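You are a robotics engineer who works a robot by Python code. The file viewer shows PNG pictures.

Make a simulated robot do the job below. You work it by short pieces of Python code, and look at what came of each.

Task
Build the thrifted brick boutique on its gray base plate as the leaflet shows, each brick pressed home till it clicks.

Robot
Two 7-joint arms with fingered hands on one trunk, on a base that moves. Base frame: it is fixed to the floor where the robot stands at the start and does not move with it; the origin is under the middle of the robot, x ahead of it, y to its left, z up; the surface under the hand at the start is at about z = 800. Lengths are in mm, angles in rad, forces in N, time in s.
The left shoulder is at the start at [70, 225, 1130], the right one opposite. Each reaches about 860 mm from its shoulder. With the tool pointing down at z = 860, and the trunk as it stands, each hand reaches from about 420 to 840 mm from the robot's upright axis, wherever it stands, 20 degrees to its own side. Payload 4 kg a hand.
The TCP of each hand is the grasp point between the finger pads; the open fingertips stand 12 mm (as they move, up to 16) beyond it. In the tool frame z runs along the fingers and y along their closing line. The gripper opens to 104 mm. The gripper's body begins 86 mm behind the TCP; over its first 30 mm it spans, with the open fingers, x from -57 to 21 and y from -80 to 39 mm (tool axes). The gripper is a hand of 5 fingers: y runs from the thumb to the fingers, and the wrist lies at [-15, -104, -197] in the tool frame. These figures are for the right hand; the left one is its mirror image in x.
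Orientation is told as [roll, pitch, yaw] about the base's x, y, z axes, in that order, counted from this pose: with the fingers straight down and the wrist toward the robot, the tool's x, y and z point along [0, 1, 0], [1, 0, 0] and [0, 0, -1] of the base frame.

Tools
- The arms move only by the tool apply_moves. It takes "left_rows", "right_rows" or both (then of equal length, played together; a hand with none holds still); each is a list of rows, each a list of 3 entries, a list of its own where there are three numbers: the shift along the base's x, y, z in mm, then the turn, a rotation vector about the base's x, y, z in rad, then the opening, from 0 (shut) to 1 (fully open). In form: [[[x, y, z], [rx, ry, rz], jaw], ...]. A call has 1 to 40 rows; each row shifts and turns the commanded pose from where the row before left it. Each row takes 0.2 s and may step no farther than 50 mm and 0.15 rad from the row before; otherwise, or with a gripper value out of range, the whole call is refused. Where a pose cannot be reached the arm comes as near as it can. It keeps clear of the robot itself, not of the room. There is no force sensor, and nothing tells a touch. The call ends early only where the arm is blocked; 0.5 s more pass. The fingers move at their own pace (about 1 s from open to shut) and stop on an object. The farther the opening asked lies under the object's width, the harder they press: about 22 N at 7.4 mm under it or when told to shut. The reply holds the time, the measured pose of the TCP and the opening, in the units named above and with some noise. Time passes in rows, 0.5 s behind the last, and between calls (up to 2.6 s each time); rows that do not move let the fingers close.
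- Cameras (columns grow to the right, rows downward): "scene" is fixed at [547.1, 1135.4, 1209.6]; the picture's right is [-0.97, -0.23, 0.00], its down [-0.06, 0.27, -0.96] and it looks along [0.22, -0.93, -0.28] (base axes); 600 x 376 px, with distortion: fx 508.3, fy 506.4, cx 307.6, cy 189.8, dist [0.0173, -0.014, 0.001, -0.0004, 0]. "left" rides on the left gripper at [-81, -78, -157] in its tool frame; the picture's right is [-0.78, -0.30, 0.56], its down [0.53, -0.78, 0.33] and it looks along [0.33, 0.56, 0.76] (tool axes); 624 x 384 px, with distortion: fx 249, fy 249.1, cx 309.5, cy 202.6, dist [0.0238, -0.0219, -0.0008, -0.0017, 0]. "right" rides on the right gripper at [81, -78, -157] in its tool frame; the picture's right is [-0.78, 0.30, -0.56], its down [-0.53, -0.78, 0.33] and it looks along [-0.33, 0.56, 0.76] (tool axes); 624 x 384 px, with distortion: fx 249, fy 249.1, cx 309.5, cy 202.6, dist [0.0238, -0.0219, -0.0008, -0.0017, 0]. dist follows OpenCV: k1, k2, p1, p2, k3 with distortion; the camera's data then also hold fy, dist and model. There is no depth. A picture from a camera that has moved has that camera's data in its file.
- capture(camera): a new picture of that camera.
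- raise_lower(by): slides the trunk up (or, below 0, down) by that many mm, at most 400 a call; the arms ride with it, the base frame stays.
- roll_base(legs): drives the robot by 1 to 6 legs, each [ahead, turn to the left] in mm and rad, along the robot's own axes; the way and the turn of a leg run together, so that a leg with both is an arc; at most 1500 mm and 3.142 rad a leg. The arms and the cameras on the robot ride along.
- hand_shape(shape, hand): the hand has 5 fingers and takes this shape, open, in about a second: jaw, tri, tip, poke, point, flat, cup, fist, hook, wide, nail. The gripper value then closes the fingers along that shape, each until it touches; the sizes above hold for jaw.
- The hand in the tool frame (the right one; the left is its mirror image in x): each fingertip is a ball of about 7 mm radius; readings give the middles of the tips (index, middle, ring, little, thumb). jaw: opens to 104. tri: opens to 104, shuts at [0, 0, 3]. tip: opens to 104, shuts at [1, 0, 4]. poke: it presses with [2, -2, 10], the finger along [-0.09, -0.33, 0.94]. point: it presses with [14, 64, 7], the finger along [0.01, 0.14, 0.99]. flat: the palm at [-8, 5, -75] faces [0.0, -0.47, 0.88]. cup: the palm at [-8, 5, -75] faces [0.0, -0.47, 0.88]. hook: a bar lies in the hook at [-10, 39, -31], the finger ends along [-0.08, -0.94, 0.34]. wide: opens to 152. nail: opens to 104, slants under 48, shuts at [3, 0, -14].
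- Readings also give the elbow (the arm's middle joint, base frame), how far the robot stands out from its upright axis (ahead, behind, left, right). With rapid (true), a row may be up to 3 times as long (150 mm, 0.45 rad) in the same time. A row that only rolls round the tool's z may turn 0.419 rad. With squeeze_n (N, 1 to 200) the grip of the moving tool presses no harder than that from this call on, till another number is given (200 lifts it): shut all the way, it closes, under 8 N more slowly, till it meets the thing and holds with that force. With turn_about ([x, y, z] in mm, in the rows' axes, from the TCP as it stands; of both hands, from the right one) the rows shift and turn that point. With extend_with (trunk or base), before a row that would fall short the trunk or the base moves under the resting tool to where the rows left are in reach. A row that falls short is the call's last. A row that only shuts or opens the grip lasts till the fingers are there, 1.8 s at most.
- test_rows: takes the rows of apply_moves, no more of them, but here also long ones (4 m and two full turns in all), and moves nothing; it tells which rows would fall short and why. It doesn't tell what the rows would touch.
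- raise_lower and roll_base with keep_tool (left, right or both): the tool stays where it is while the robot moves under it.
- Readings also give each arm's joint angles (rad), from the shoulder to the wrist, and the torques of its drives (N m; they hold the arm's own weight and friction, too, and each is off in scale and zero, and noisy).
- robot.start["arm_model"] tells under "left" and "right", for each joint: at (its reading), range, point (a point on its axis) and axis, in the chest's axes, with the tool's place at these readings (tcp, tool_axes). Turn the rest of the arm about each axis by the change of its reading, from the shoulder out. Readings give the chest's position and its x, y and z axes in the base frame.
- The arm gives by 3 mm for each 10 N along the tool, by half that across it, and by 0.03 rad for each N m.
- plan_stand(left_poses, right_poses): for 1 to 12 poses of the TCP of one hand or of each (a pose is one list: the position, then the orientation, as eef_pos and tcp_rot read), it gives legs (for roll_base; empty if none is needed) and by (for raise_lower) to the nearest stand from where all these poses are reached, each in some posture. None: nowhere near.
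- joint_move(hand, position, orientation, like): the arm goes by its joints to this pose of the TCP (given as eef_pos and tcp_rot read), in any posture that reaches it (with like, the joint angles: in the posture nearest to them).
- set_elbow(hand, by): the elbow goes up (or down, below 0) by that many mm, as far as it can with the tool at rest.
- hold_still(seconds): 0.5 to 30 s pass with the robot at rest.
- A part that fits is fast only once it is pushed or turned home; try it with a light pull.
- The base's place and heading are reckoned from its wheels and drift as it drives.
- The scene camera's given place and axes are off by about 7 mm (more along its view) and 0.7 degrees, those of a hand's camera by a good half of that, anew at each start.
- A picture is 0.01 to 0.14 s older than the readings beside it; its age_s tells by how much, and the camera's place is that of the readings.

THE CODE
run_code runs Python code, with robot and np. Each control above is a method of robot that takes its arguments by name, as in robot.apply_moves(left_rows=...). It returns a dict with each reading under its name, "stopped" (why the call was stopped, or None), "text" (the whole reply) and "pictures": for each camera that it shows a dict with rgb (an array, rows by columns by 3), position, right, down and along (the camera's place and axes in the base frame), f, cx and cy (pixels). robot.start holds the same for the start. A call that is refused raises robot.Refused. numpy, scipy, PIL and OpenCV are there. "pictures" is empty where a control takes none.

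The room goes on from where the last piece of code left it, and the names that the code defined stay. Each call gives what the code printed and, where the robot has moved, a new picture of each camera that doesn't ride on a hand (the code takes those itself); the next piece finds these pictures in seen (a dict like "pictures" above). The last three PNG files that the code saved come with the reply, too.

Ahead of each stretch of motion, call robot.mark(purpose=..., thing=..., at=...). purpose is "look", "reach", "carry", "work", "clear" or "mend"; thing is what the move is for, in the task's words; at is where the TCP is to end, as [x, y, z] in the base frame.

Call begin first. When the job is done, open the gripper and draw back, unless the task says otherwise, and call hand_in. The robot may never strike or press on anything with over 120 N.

Request:
begin()

```text
The code runs in /workdir/runs/start0.
t: 0.0
left_eef_pos: [503.8, 344.0, 1105.2]
left_tcp_rot: [0.0, 0.0, 0.0]
left_gripper_width: 103.8
left_shape: jaw
left_fingertips: [[-5.7, 58.0, 3.9], [10.9, 59.1, 4.4], [27.8, 60.3, 0.1], [43.5, 57.3, -19.0], [0.7, -58.9, 1.4]]
left_joint angles: [1.176, 1.035, -0.442, 1.937, 1.183, -1.864, 0.565]
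left_joint torques: [12.24, 4.18, 4.86, 0.49, -0.49, 0.64, 0.0]
left_elbow: [240.4, 504.9, 1077.6]
right_eef_pos: [550.4, -182.6, 1067.5]
right_tcp_rot: [0.0, 0.001, 0.0]
right_gripper_width: 103.6
right_shape: jaw
right_fingertips: [[5.9, 58.4, 3.0], [-11.3, 59.0, 4.1], [-28.5, 58.9, -0.6], [-43.6, 56.8, -18.4], [0.2, -59.0, 2.2]]
right_joint angles: [1.464, 0.754, -0.991, 1.916, -2.065, 1.747, -2.182]
right_joint torques: [17.25, 1.21, 8.09, 0.73, -0.51, -0.2, 0.16]
right_elbow: [322.8, -439.2, 1112.3]
trunk travel left (down, up): [-625.0, 315.0]
robot x, y, heading: [0.8, 1.3, 0.002]
stands out: [627.0, 270.0, 584.0, 516.0]
chest position: [0.3, 0.6, 1130.0]
chest axes: [[1.0, 0.0, -0.0002], [0.0, 1.0, -0.0001], [0.0002, 0.0001, 1.0]]
at 0 s; pictures: scene
```

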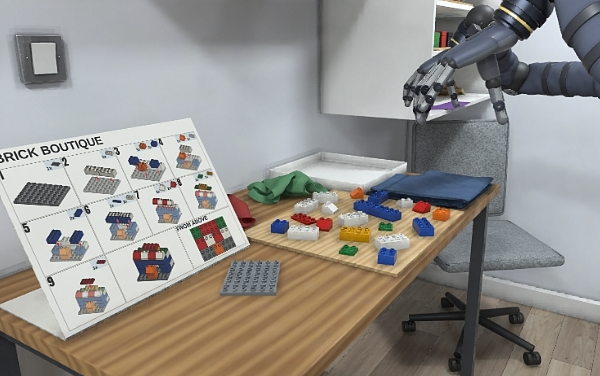

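```python
from PIL import Image
import cv2, os, json
print(os.getcwd())
print({k:(v if k not in('pictures','text') else '...') for k,v in robot.start.items()})
P={}
for c in ['scene','left','right']:
    r=robot.capture(camera=c)
    p=r['pictures'][c]
    P[c]=p
    print(c,{k:v for k,v in p.items() if k!='rgb'})
    im=Image.fromarray(p['rgb'])
    im.resize((im.width*3,im.height*3),Image.LANCZOS).save(f'{c}0.png')
```

```text
/workdir/runs/start0
{'stopped': None, 'text': '...', 't': 0.0, 'left_eef_pos': [503.8, 344.0, 1105.2], 'left_tcp_rot': [0.0, 0.0, 0.0], 'left_gripper_width': 103.8, 'left_shape': 'jaw', 'left_fingertips': [[-5.7, 58.0, 3.9], [10.9, 59.1, 4.4], [27.8, 60.3, 0.1], [43.5, 57.3, -19.0], [0.7, -58.9, 1.4]], 'left_joint angles': [1.176, 1.035, -0.442, 1.937, 1.183, -1.864, 0.565], 'left_joint torques': [12.24, 4.18, 4.86, 0.49, -0.49, 0.64, 0.0], 'left_elbow': [240.4, 504.9, 1077.6], 'right_eef_pos': [550.4, -182.6, 1067.5], 'right_tcp_rot': [0.0, 0.001, 0.0], 'right_gripper_width': 103.6, 'right_shape': 'jaw', 'right_fingertips': [[5.9, 58.4, 3.0], [-11.3, 59.0, 4.1], [-28.5, 58.9, -0.6], [-43.6, 56.8, -18.4], [0.2, -59.0, 2.2]], 'right_joint angles': [1.464, 0.754, -0.991, 1.916, -2.065, 1.747, -2.182], 'right_joint torques': [17.25, 1.21, 8.09, 0.73, -0.51, -0.2, 0.16], 'right_elbow': [322.8, -439.2, 1112.3], 'trunk travel left (down, up)': [-625.0, 315.0], 'robot x, y, heading': [0.8, 1.3, 0.002], 'stands out': [627.0, 270.0, 584.0, 516.0], 'chest position': [0.3, 0.6, 1130.0], 'chest axes': [[1.0, 0.0, -0.0002], [0.0, 1.0, -0.0001], [0.0002, 0.0001, 1.0]], 'pictures': '...', 'arm_model': {'left': {'at': [1.17688, 1.03411, -0.44227, 1.93784, 1.18368, -1.86419, 0.56566], 'range': [[-1.15192, 2.96706], [-0.40143, 2.56563], [-2.56563, 2.56563], [0.03491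, 2.51327], [-2.86234, 2.86234], [-2.00713, 2.00713], [-3.00197, 3.00197]], 'point': [[69.8, 154.9, 0.1], [69.8, 224.9, 0.1], [116.5, 310.0, -19.3], [239.3, 504.2, -50.7], [299.8, 467.8, 21.8], [399.2, 359.7, 173.0], [432.3, 359.7, 129.1]], 'axis': [[0.0, -1.0, -0.0001], [0.3837, -0.0001, 0.9235], [-0.4721, -0.8595, 0.1961], [0.5531, -0.462, -0.6933], [-0.4713, 0.5127, -0.7176], [-0.4274, -0.8445, -0.3226], [-0.6022, -0.0002, 0.7983]], 'slides': [False, False, False, False, False, False, False], 'tcp': [503.7, 344.7, -24.2], 'tool_axes': [[-0.0005, 1.0, -0.0002], [1.0, 0.0005, 0.0005], [0.0005, -0.0002, -1.0]]}, 'right': {'at': [1.46398, 0.75398, -0.99205, 1.91707, -2.0642, 1.74795, -2.18149], 'range': [[-1.15192, 2.96706], [-0.40143, 2.56563], [-2.56563, 2.56563], [0.03491, 2.51327], [-2.86234, 2.86234], [-2.00713, 2.00713], [-3.00197, 3.00197]], 'point': [[69.8, -155.1, 0.1], [69.8, -225.1, 0.1], [141.6, -292.8, -7.6], [321.6, -438.8, -15.9], [373.7, -367.5, 33.6], [446.3, -197.5, 134.9], [479.4, -197.5, 90.9]], 'axis': [[0.0, -1.0, -0.0001], [-0.1065, 0.0001, -0.9943], [0.7249, -0.6845, -0.0777], [-0.2831, -0.3988, 0.8723], [0.3447, 0.8064, 0.4805], [-0.6542, 0.5735, -0.493], [0.6019, 0.0001, -0.7986]], 'slides': [False, False, False, False, False, False, False], 'tcp': [550.8, -182.5, -62.4], 'tool_axes': [[0.0, 1.0, 0.0001], [1.0, 0.0, 0.0001], [0.0001, 0.0001, -1.0]]}}}
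scene {'position': array([ 547.1, 1135.4, 1209.6]), 'right': array([-0.9725, -0.2327,  0.    ]), 'down': array([-0.0648,  0.2708, -0.9605]), 'along': array([ 0.2235, -0.9341, -0.2785]), 'f': 508.3, 'cx': 307.6, 'cy': 189.8, 'fy': 506.4, 'dist': array([ 0.0173, -0.014 ,  0.001 , -0.0004,  0.    ]), 'model': 'radial', 'age_s': 0.131}
left {'position': array([ 425.7,  265. , 1262.1]), 'right': array([-0.2954, -0.7768, -0.5562]), 'down': array([-0.7773,  0.5339, -0.3329]), 'along': array([ 0.5555,  0.334 , -0.7614]), 'f': 249.0, 'cx': 309.5, 'cy': 202.6, 'fy': 249.1, 'dist': array([ 0.0238, -0.0219, -0.0008, -0.0017,  0.    ]), 'model': 'radial', 'age_s': 0.138}
right {'position': array([ 472. , -101.9, 1225.2]), 'right': array([ 0.2963, -0.7752,  0.5579]), 'down': array([-0.7768, -0.5355, -0.3314]), 'along': array([ 0.5557, -0.3351, -0.7609]), 'f': 249.0, 'cx': 309.5, 'cy': 202.6, 'fy': 249.1, 'dist': array([ 0.0238, -0.0219, -0.0008, -0.0017,  0.    ]), 'model': 'radial', 'age_s': 0.121}
at 0 s; pictures: scene0.png, left0.png, right0.png
```

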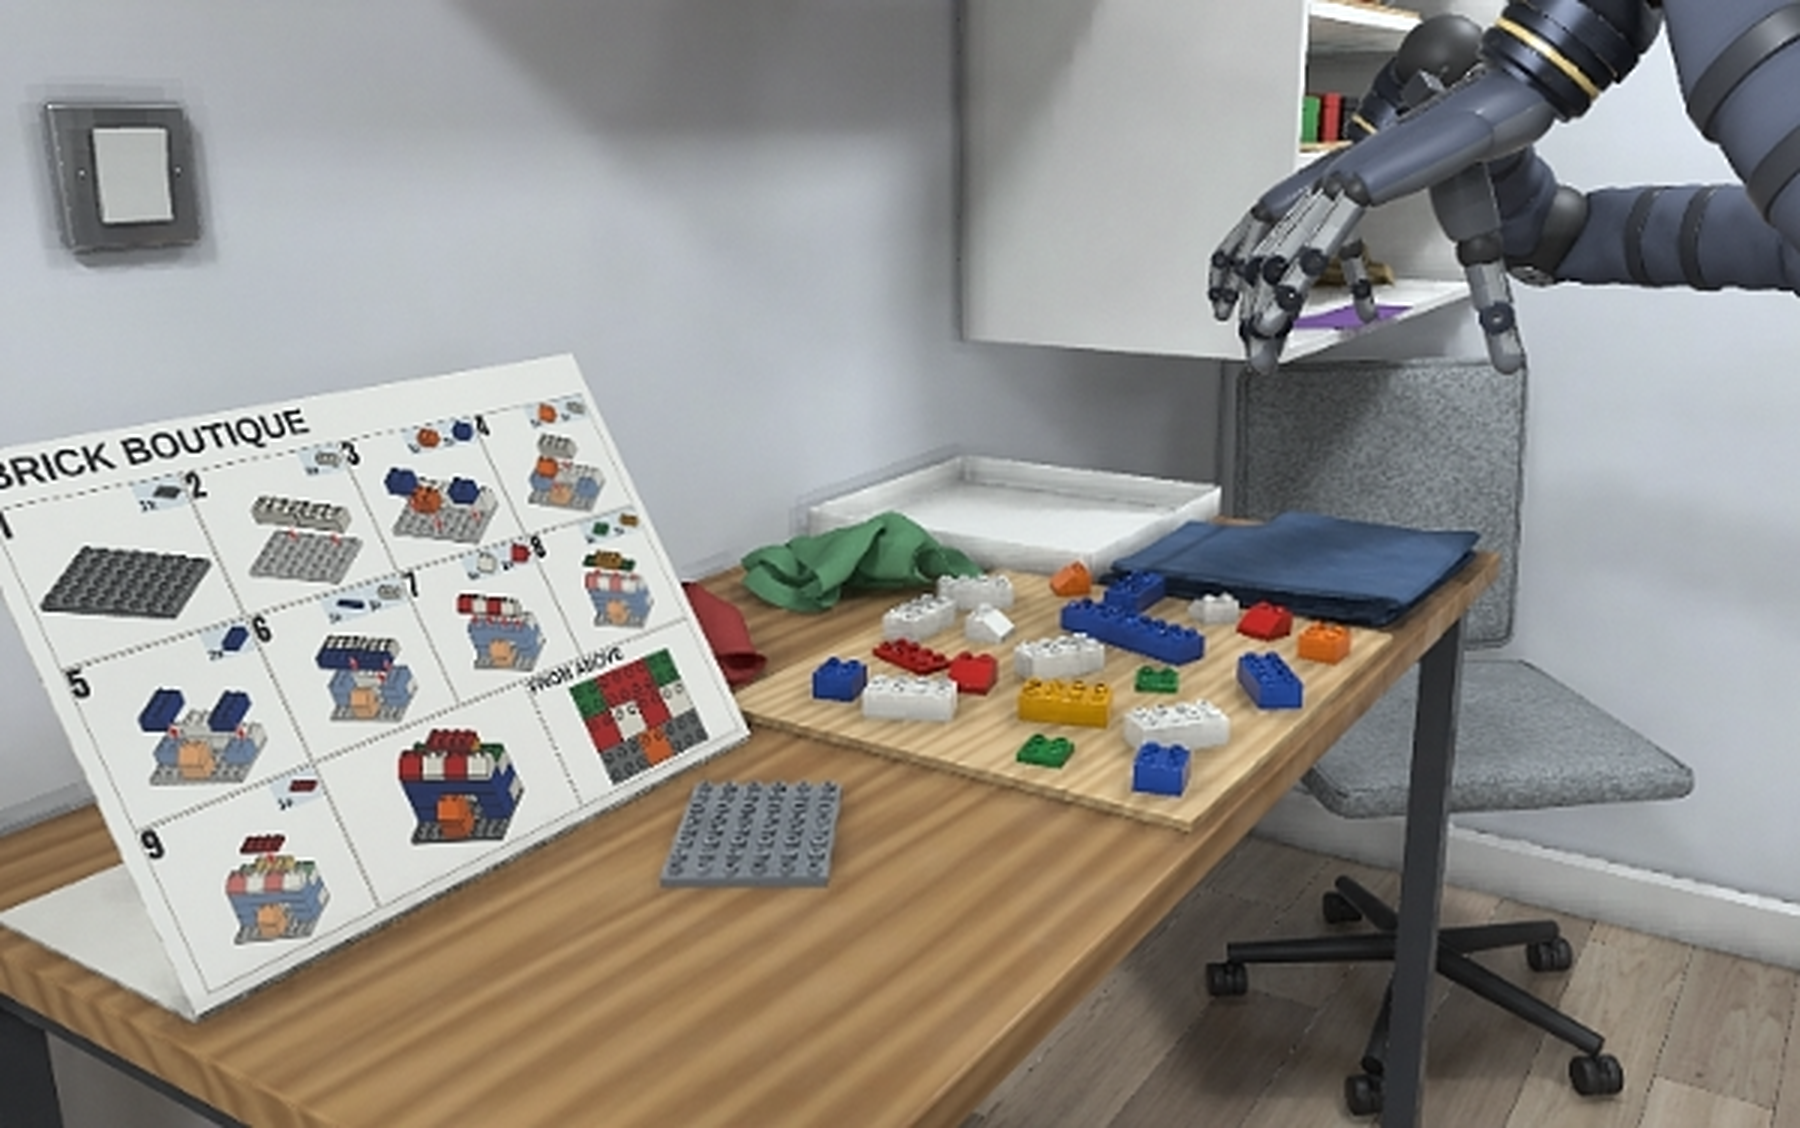

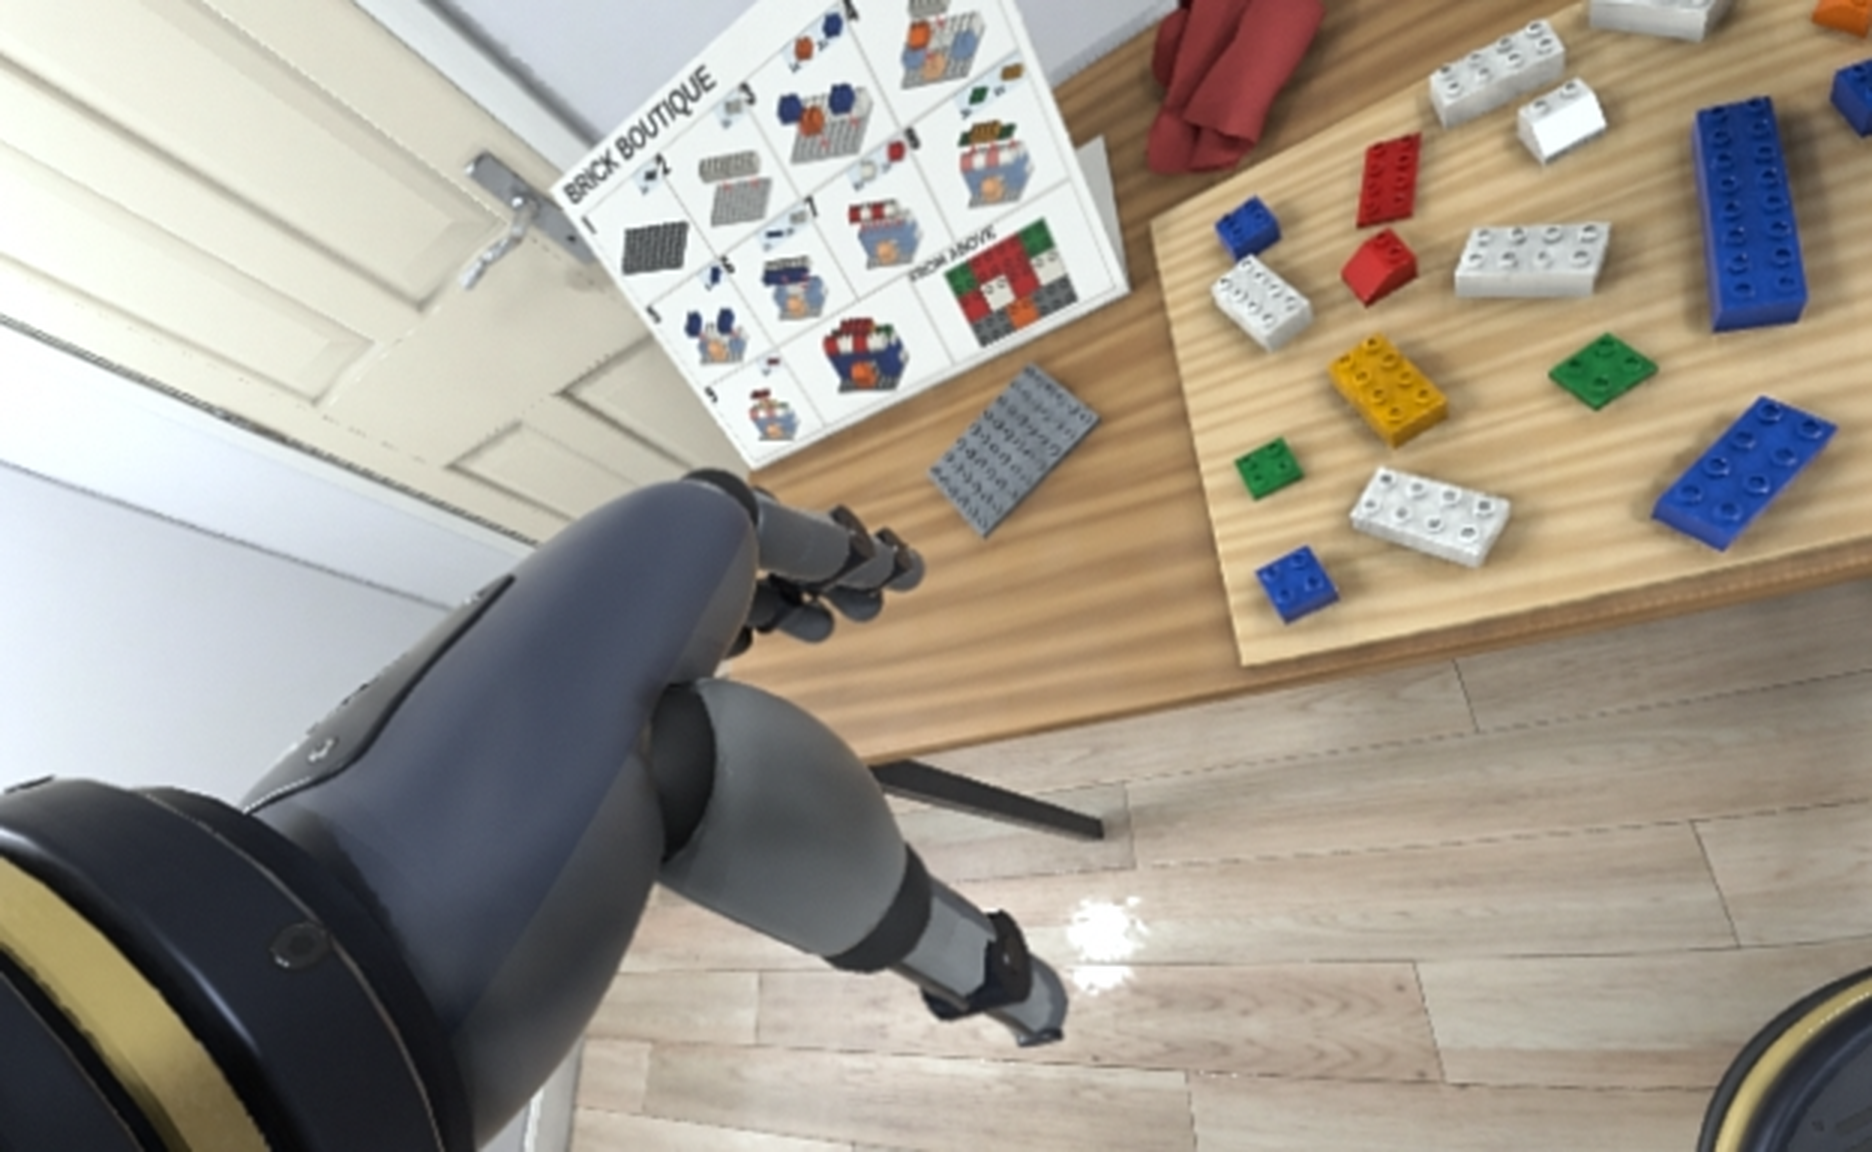

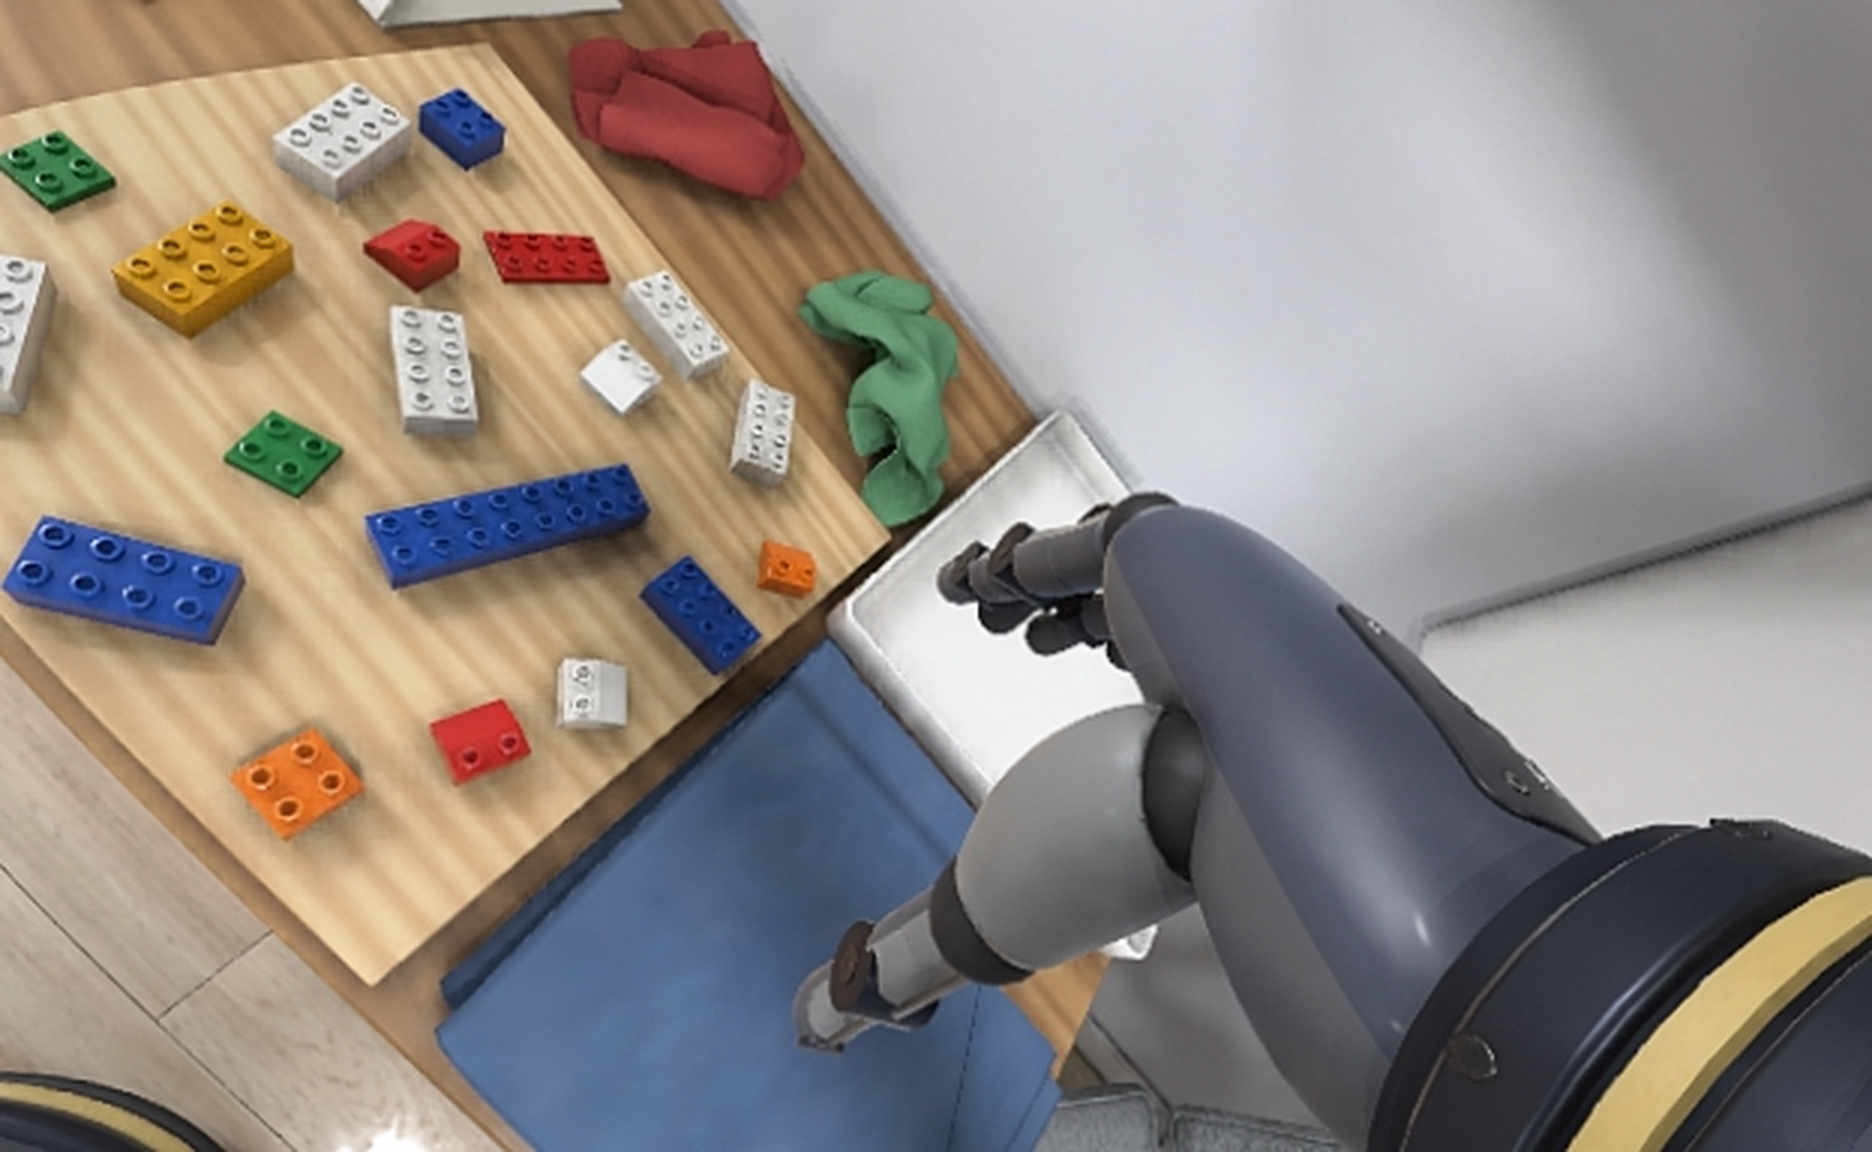

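```python
def grab(c,n=1):
    acc=None
    for i in range(n):
        r=robot.capture(camera=c); p=r['pictures'][c]
        a=p['rgb'].astype(np.float32)
        acc=a if acc is None else acc+a
    q=dict(p); q['rgb']=np.clip(acc/n+0.5,0,255).astype(np.uint8); q['f32']=acc/n
    return q
def crop(p,box,s,name):
    im=Image.fromarray(p['rgb']).crop(box)
    im.resize((im.width*s,im.height*s),Image.BICUBIC).save(name)
S0=grab('scene',12); L0=grab('left',12); R0=grab('right',12)
print(robot.capture(camera='scene')['text'][:200])
crop(S0,(0,115,130,340),7,'a.png'); crop(S0,(110,115,255,300),8,'b.png'); crop(L0,(180,0,380,190),7,'c.png')
```

```text
taken
at 0 s; pictures: a.png, b.png, c.png
```

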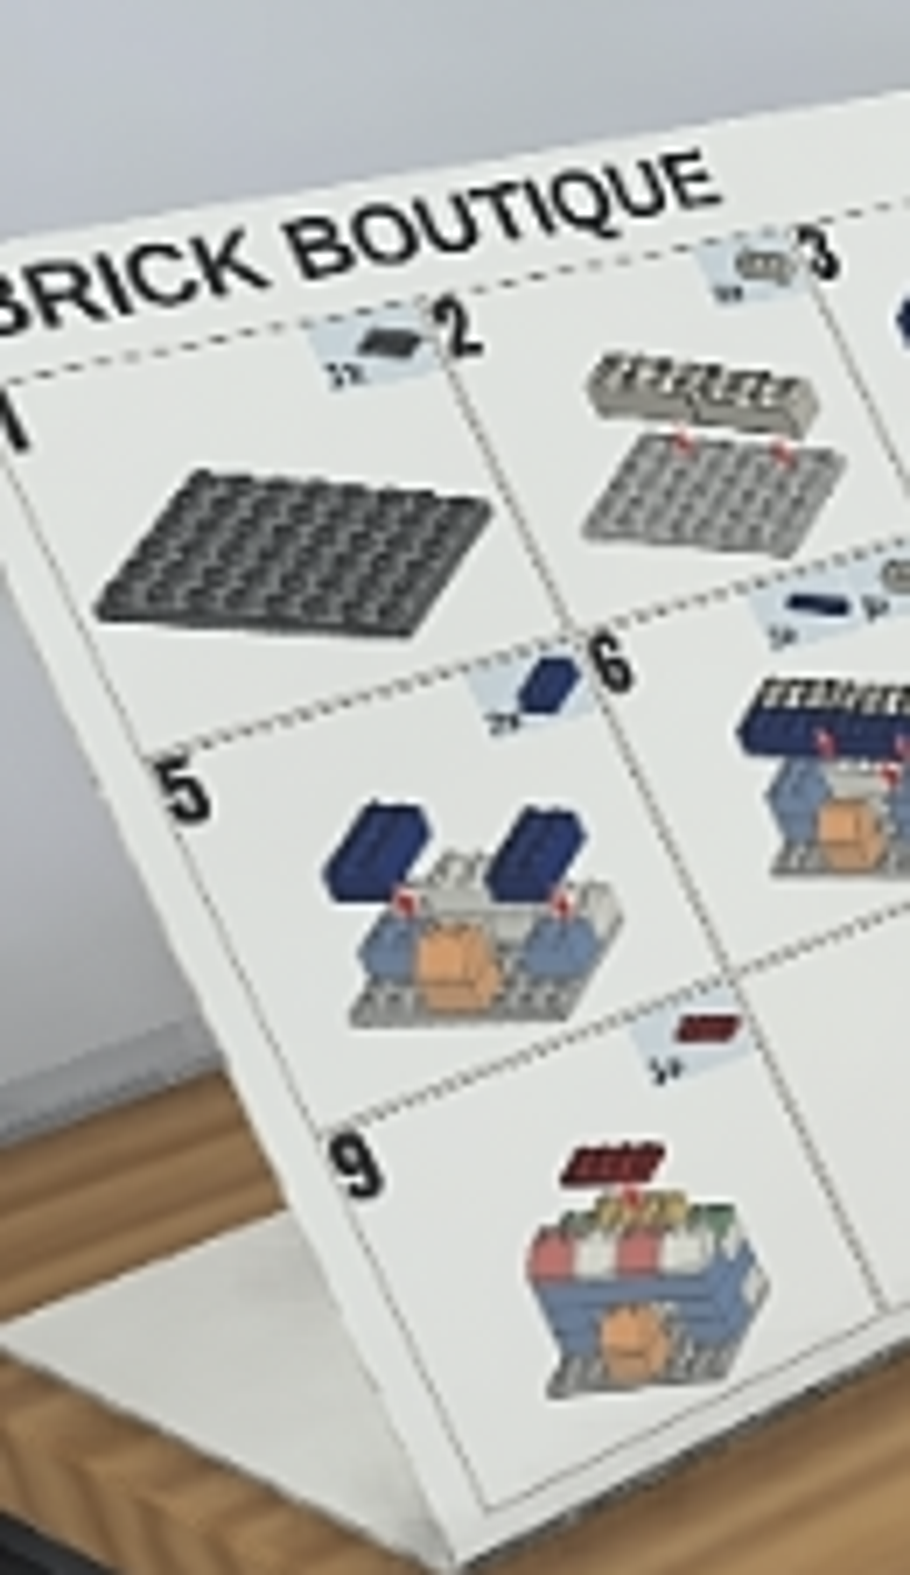

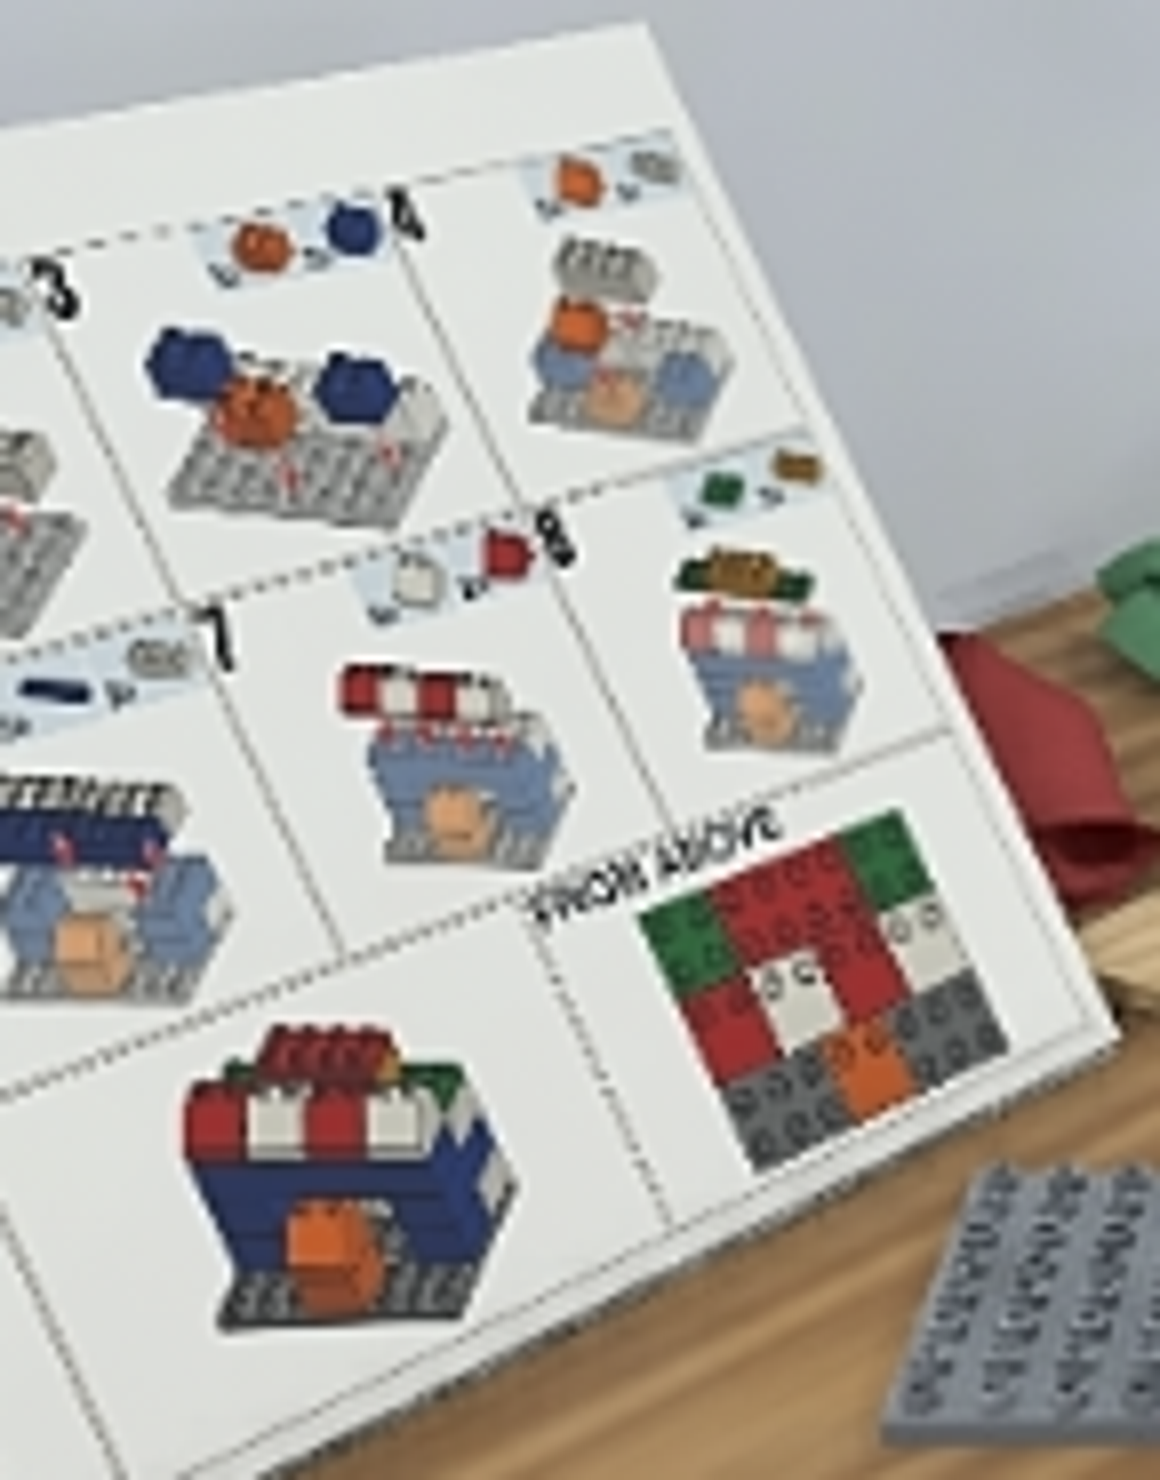

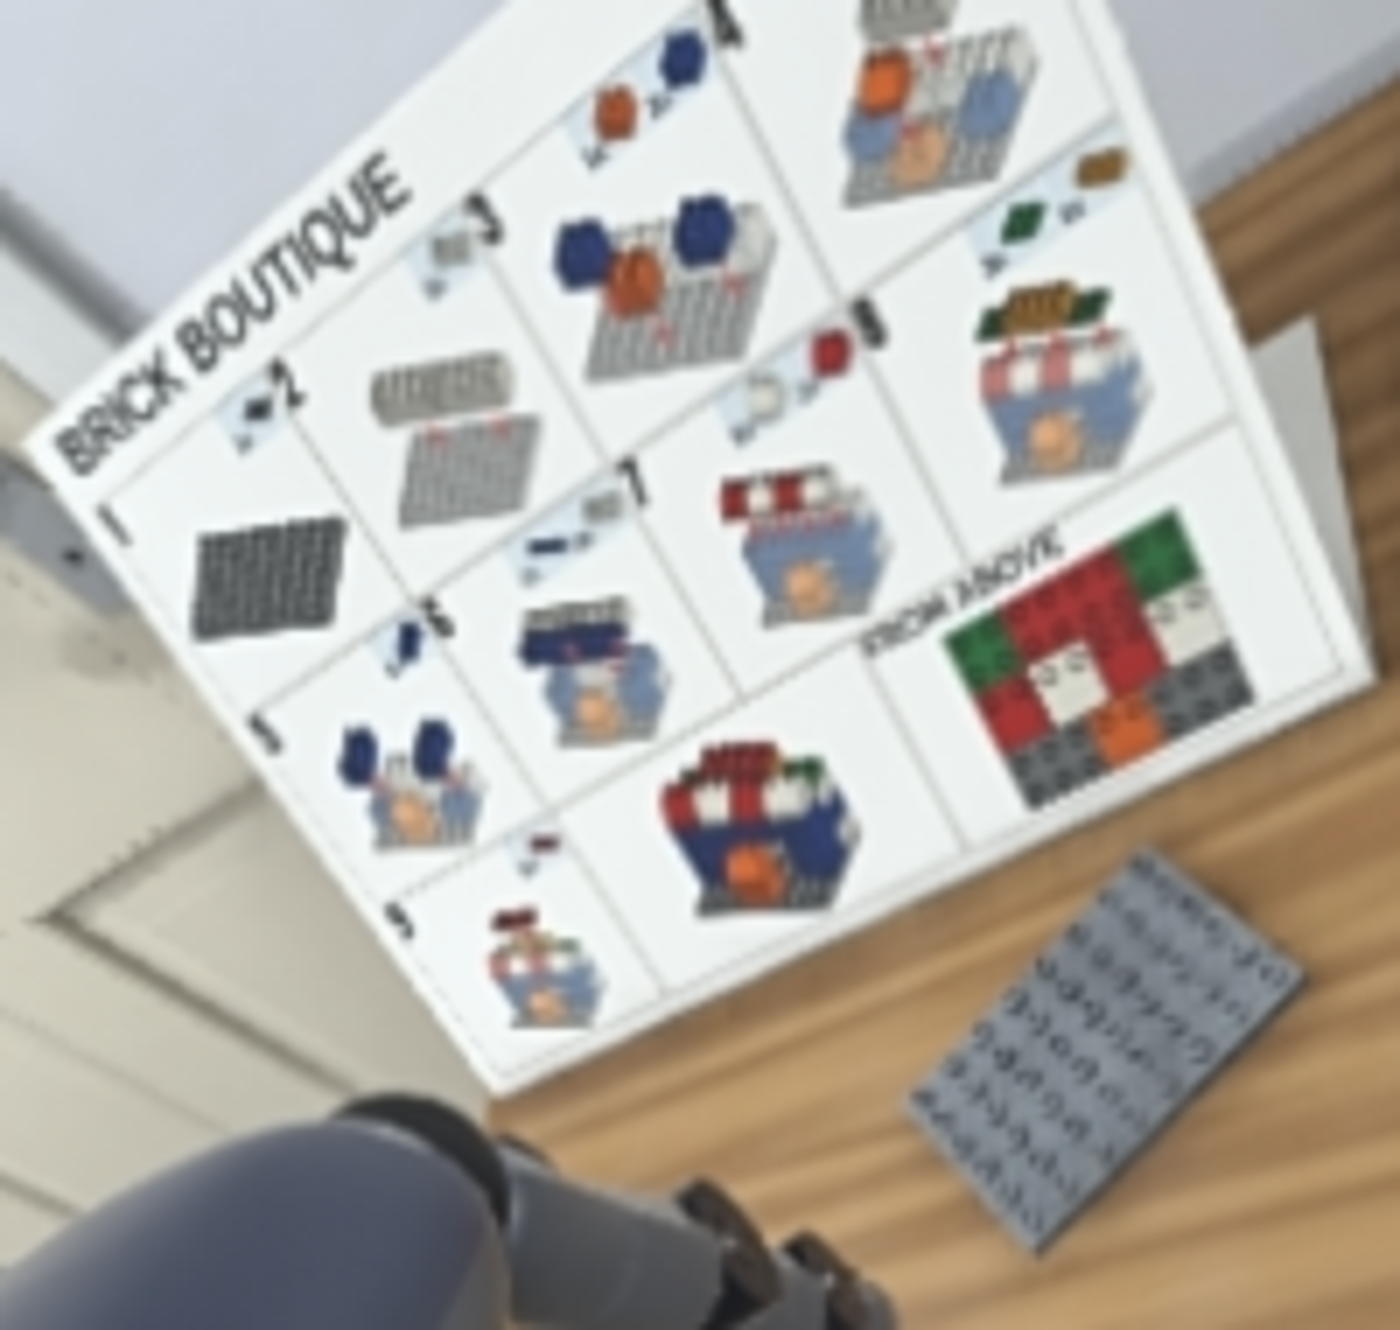

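```python
src=np.array([[194,131.2],[245.6,242.8],[69.6,330.7],[21.1,223.1],[46,277.1],[(810/8+110),(430/8+115)],[950/8+110,733/8+115]],np.float32)-0.5
W,H=2000,1350
dst=np.array([[W,0],[W,H],[0,H],[0,H/3],[0,2*H/3],[W,H/3],[W,2*H/3]],np.float32)
Hm,_=cv2.findHomography(src,dst)
print(cv2.perspectiveTransform(src[None],Hm)[0])
out=cv2.warpPerspective(S0['f32'],Hm,(W,H),flags=cv2.INTER_CUBIC)
out=np.clip(out,0,255).astype(np.uint8)
Image.fromarray(out).save('leaf.png')
```

```text
[[ 1.9994653e+03 -2.9124348e+00]
 [ 2.0020831e+03  1.3445784e+03]
 [-3.3424606e+00  1.3486917e+03]
 [ 9.4452477e-01  4.4874374e+02]
 [ 2.4099257e+00  9.0256250e+02]
 [ 1.9988560e+03  4.5059128e+02]
 [ 1.9995836e+03  9.0774493e+02]]
at 0 s; pictures: leaf.png
```

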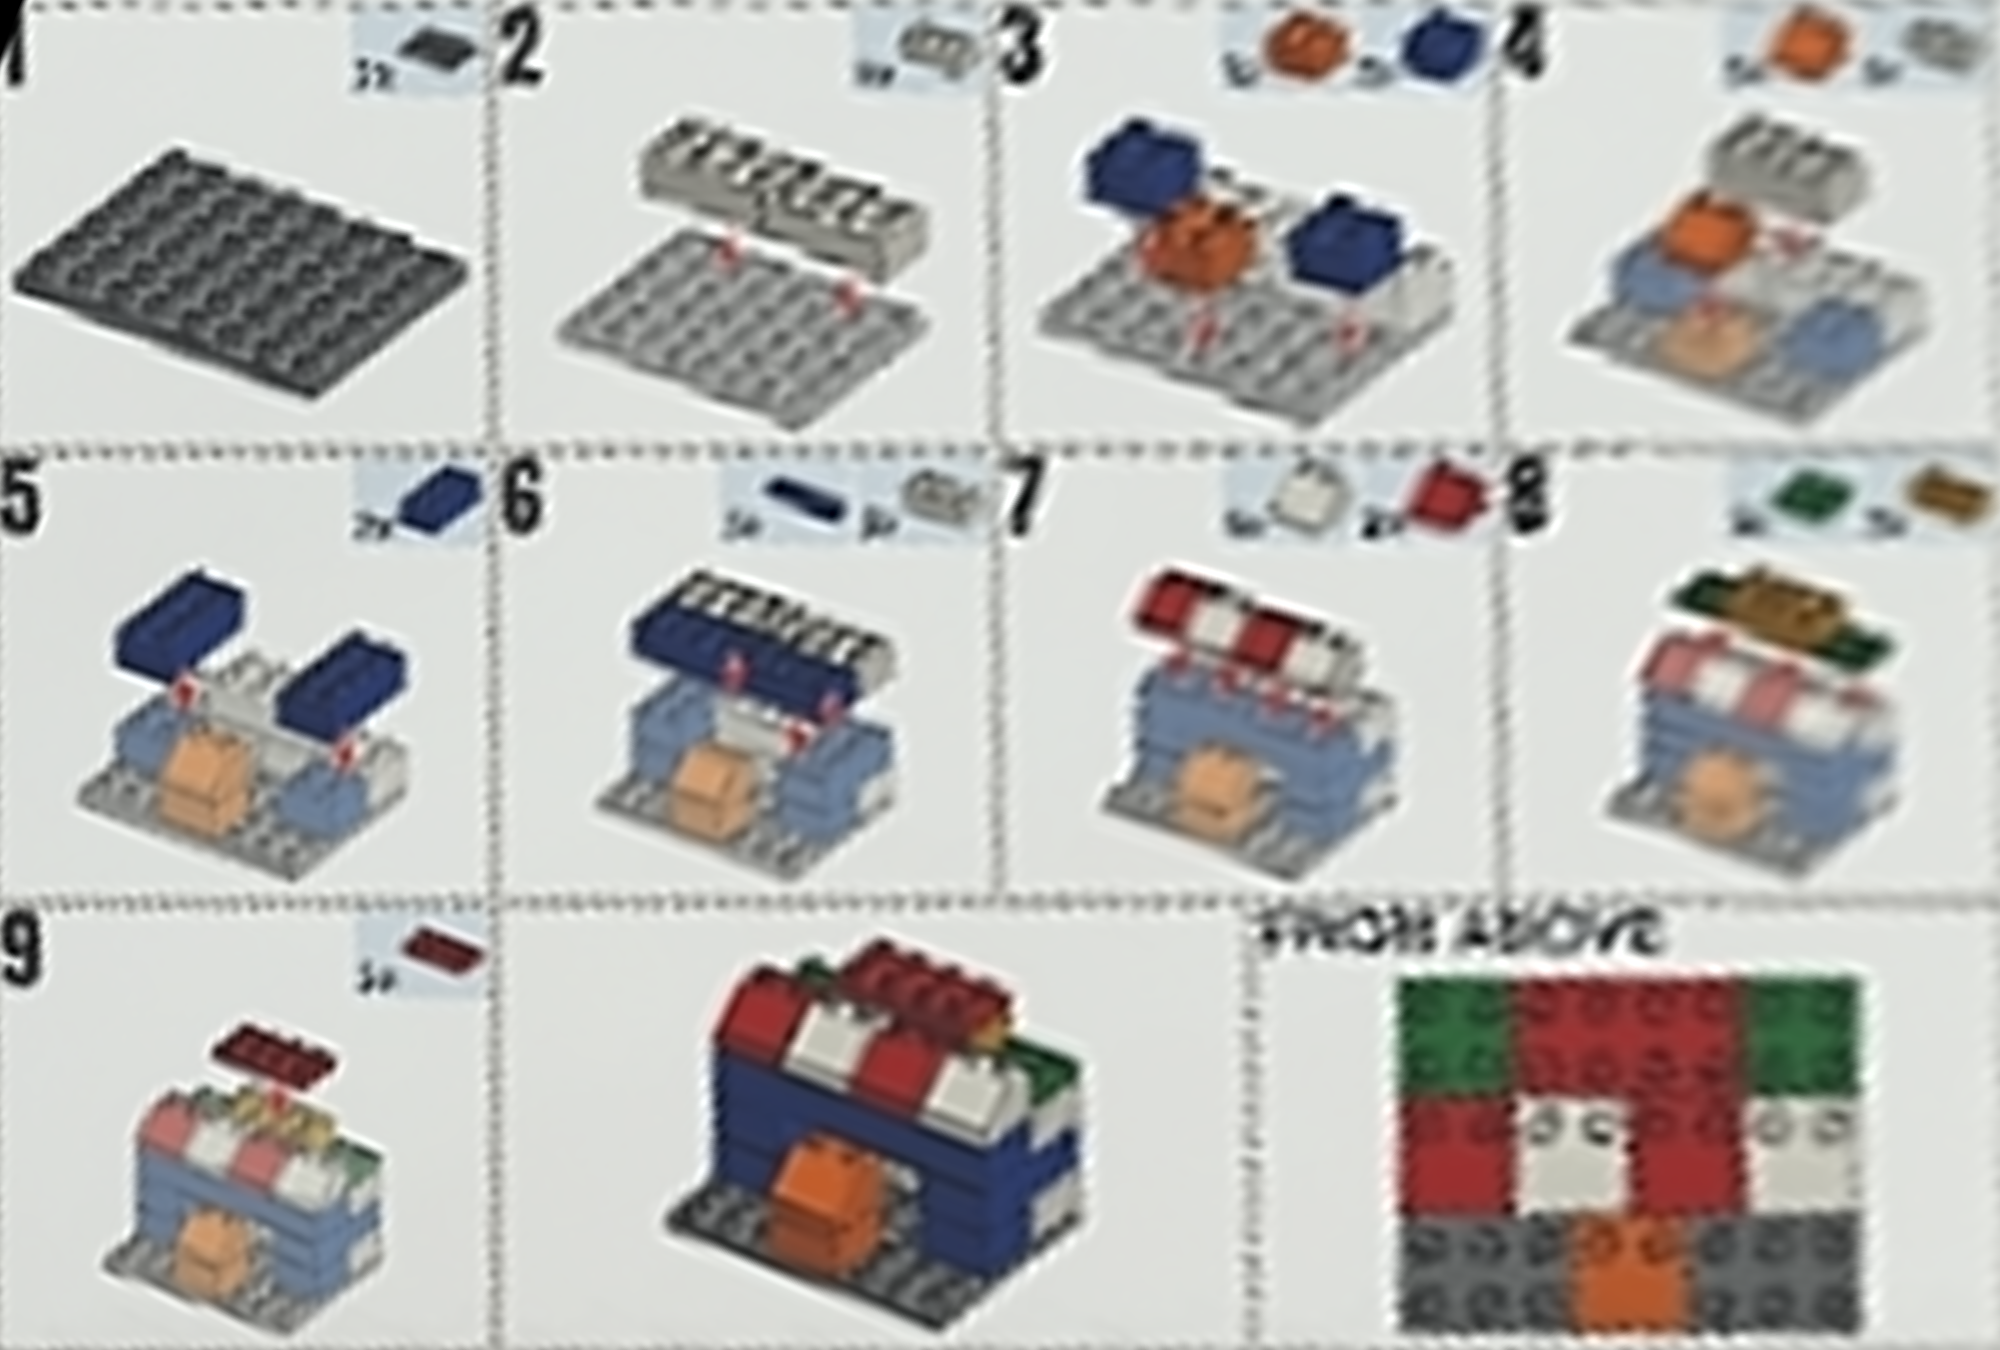

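```python
from scipy.spatial.transform import Rotation as Rot
from scipy.optimize import least_squares
def camR(p): return np.array([p['right'],p['down'],p['along']],float)
def Kd(p): return np.array([[p['f'],0,p['cx']],[0,p['fy'],p['cy']],[0,0,1.]]),np.array(p['dist'],float)
def proj(p,X):
    X=np.atleast_2d(np.asarray(X,float)); c=(X-p['position'])@camR(p).T
    x=c[:,0]/c[:,2]; y=c[:,1]/c[:,2]; k1,k2,p1,p2,k3=p['dist']; r2=x*x+y*y
    d=1+k1*r2+k2*r2*r2+k3*r2**3
    xd=x*d+2*p1*x*y+p2*(r2+2*x*x); yd=y*d+p1*(r2+2*y*y)+2*p2*x*y
    return np.c_[p['f']*xd+p['cx'],p['fy']*yd+p['cy']]
def ray(p,uv):
    K,d=Kd(p); u=cv2.undistortPoints(np.array(uv,float).reshape(-1,1,2),K,d).reshape(-1,2)
    v=np.c_[u,np.ones(len(u))]@camR(p); return v/np.linalg.norm(v,axis=1,keepdims=True)
def onz(p,uv,z):
    v=ray(p,uv); t=(z-p['position'][2])/v[:,2]; return p['position']+v*t[:,None]
def tri(obs):
    A=np.zeros((3,3));b=np.zeros(3)
    for p,uv in obs:
        v=ray(p,[uv])[0]; M=np.eye(3)-np.outer(v,v); A+=M; b+=M@p['position']
    X=np.linalg.solve(A,b)
    return X,[np.round(proj(p,X)[0]-uv,1) for p,uv in obs]
t3=lambda u,v:np.array([(u+.5)/3-.5,(v+.5)/3-.5])
np.set_printoptions(precision=2,suppress=True,linewidth=160)
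print('board near-left',tri([(S0,t3(1190,822)),(L0,t3(1242,664))]))
print('board far-left',tri([(L0,t3(1152,222)),(R0,t3(488,44))]))
print('board near-right',tri([(S0,t3(1392,632)),(R0,t3(372,985))]))
print('green',tri([(S0,t3(1158,674)),(L0,t3(1603,366)),(R0,t3(283,450))]))
print('green2',tri([(S0,t3(1046,745)),(L0,t3(1269,464)),(R0,t3(52,165))]))
print('yellow',tri([(S0,t3(1066,687)),(L0,t3(1386,382)),(R0,t3(203,250))]))
for s,l in [((662,879),(930,474)),((829,879),(986,535)),((843,785),(1100,415)),((699,785),(1031,363))]:
    print('plate',tri([(S0,t3(*s)),(L0,t3(*l))]))
print('leaf bl',tri([(S0,t3(195,1017)),(L0,t3(754,468))]))
print('leaf br',tri([(S0,t3(750,735)),(L0,t3(1129,291))]))
def ortho(p,z,x0,x1,y0,y1,s):
    # picture: up = +x, left = +y
    xs=np.arange(x1,x0,-1/s); ys=np.arange(y1,y0,-1/s)
    Y,X=np.meshgrid(ys,xs); uv=proj(p,np.c_[X.ravel(),Y.ravel(),np.full(X.size,z)]).astype(np.float32)
    return cv2.remap(p['rgb'],uv[:,0].reshape(X.shape),uv[:,1].reshape(X.shape),cv2.INTER_CUBIC)
Image.fromarray(ortho(L0,825,400,1000,-250,650,2)).save('a.png')
Image.fromarray(ortho(R0,825,400,1000,-250,650,2)).save('b.png')
```

```text
board near-left (array([588.83, 286.88, 811.52]), [array([-1.3, -0.6]), array([0.7, 1.3])])
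board far-left (array([957.15, 160.29, 801.42]), [array([-0.3, -0.5]), array([-0.4,  0.6])])
board near-right (array([ 453.  , -110.85,  811.94]), [array([-1.2, -0. ]), array([-1.7,  2.3])])
green (array([631.26,  54.37, 818.28]), [array([-2.2,  0.1]), array([ 3.3, -0.5]), array([-3.4,  0.1])])
green2 (array([691.38, 205.46, 817.65]), [array([-2.4, -0.4]), array([ 2. , -0.2]), array([-3.6,  0.1])])
yellow (array([688.62, 132.08, 831.26]), [array([-2. ,  0.1]), array([ 2. , -1.3]), array([-4.2,  0.4])])
plate (array([871.52, 418.12, 807.55]), [array([-1.3, -1.4]), array([0.7, 1.1])])
plate (array([781.27, 396.05, 807.18]), [array([-1.6, -1.4]), array([0.7, 1.3])])
plate (array([808.84, 275.87, 809.72]), [array([-1.6, -1.5]), array([0.9, 1.6])])
plate (array([897.35, 298.23, 810.61]), [array([-1.5, -1.7]), array([0.9, 1.5])])
leaf bl (array([1034.07,  594.84,  807.36]), [array([-1.9, -2.6]), array([0.9, 1.2])])
leaf br (array([895.54, 207.27, 808.43]), [array([-1.2, -1.4]), array([0.9, 1.5])])
at 0 s; pictures: a.png, b.png
```

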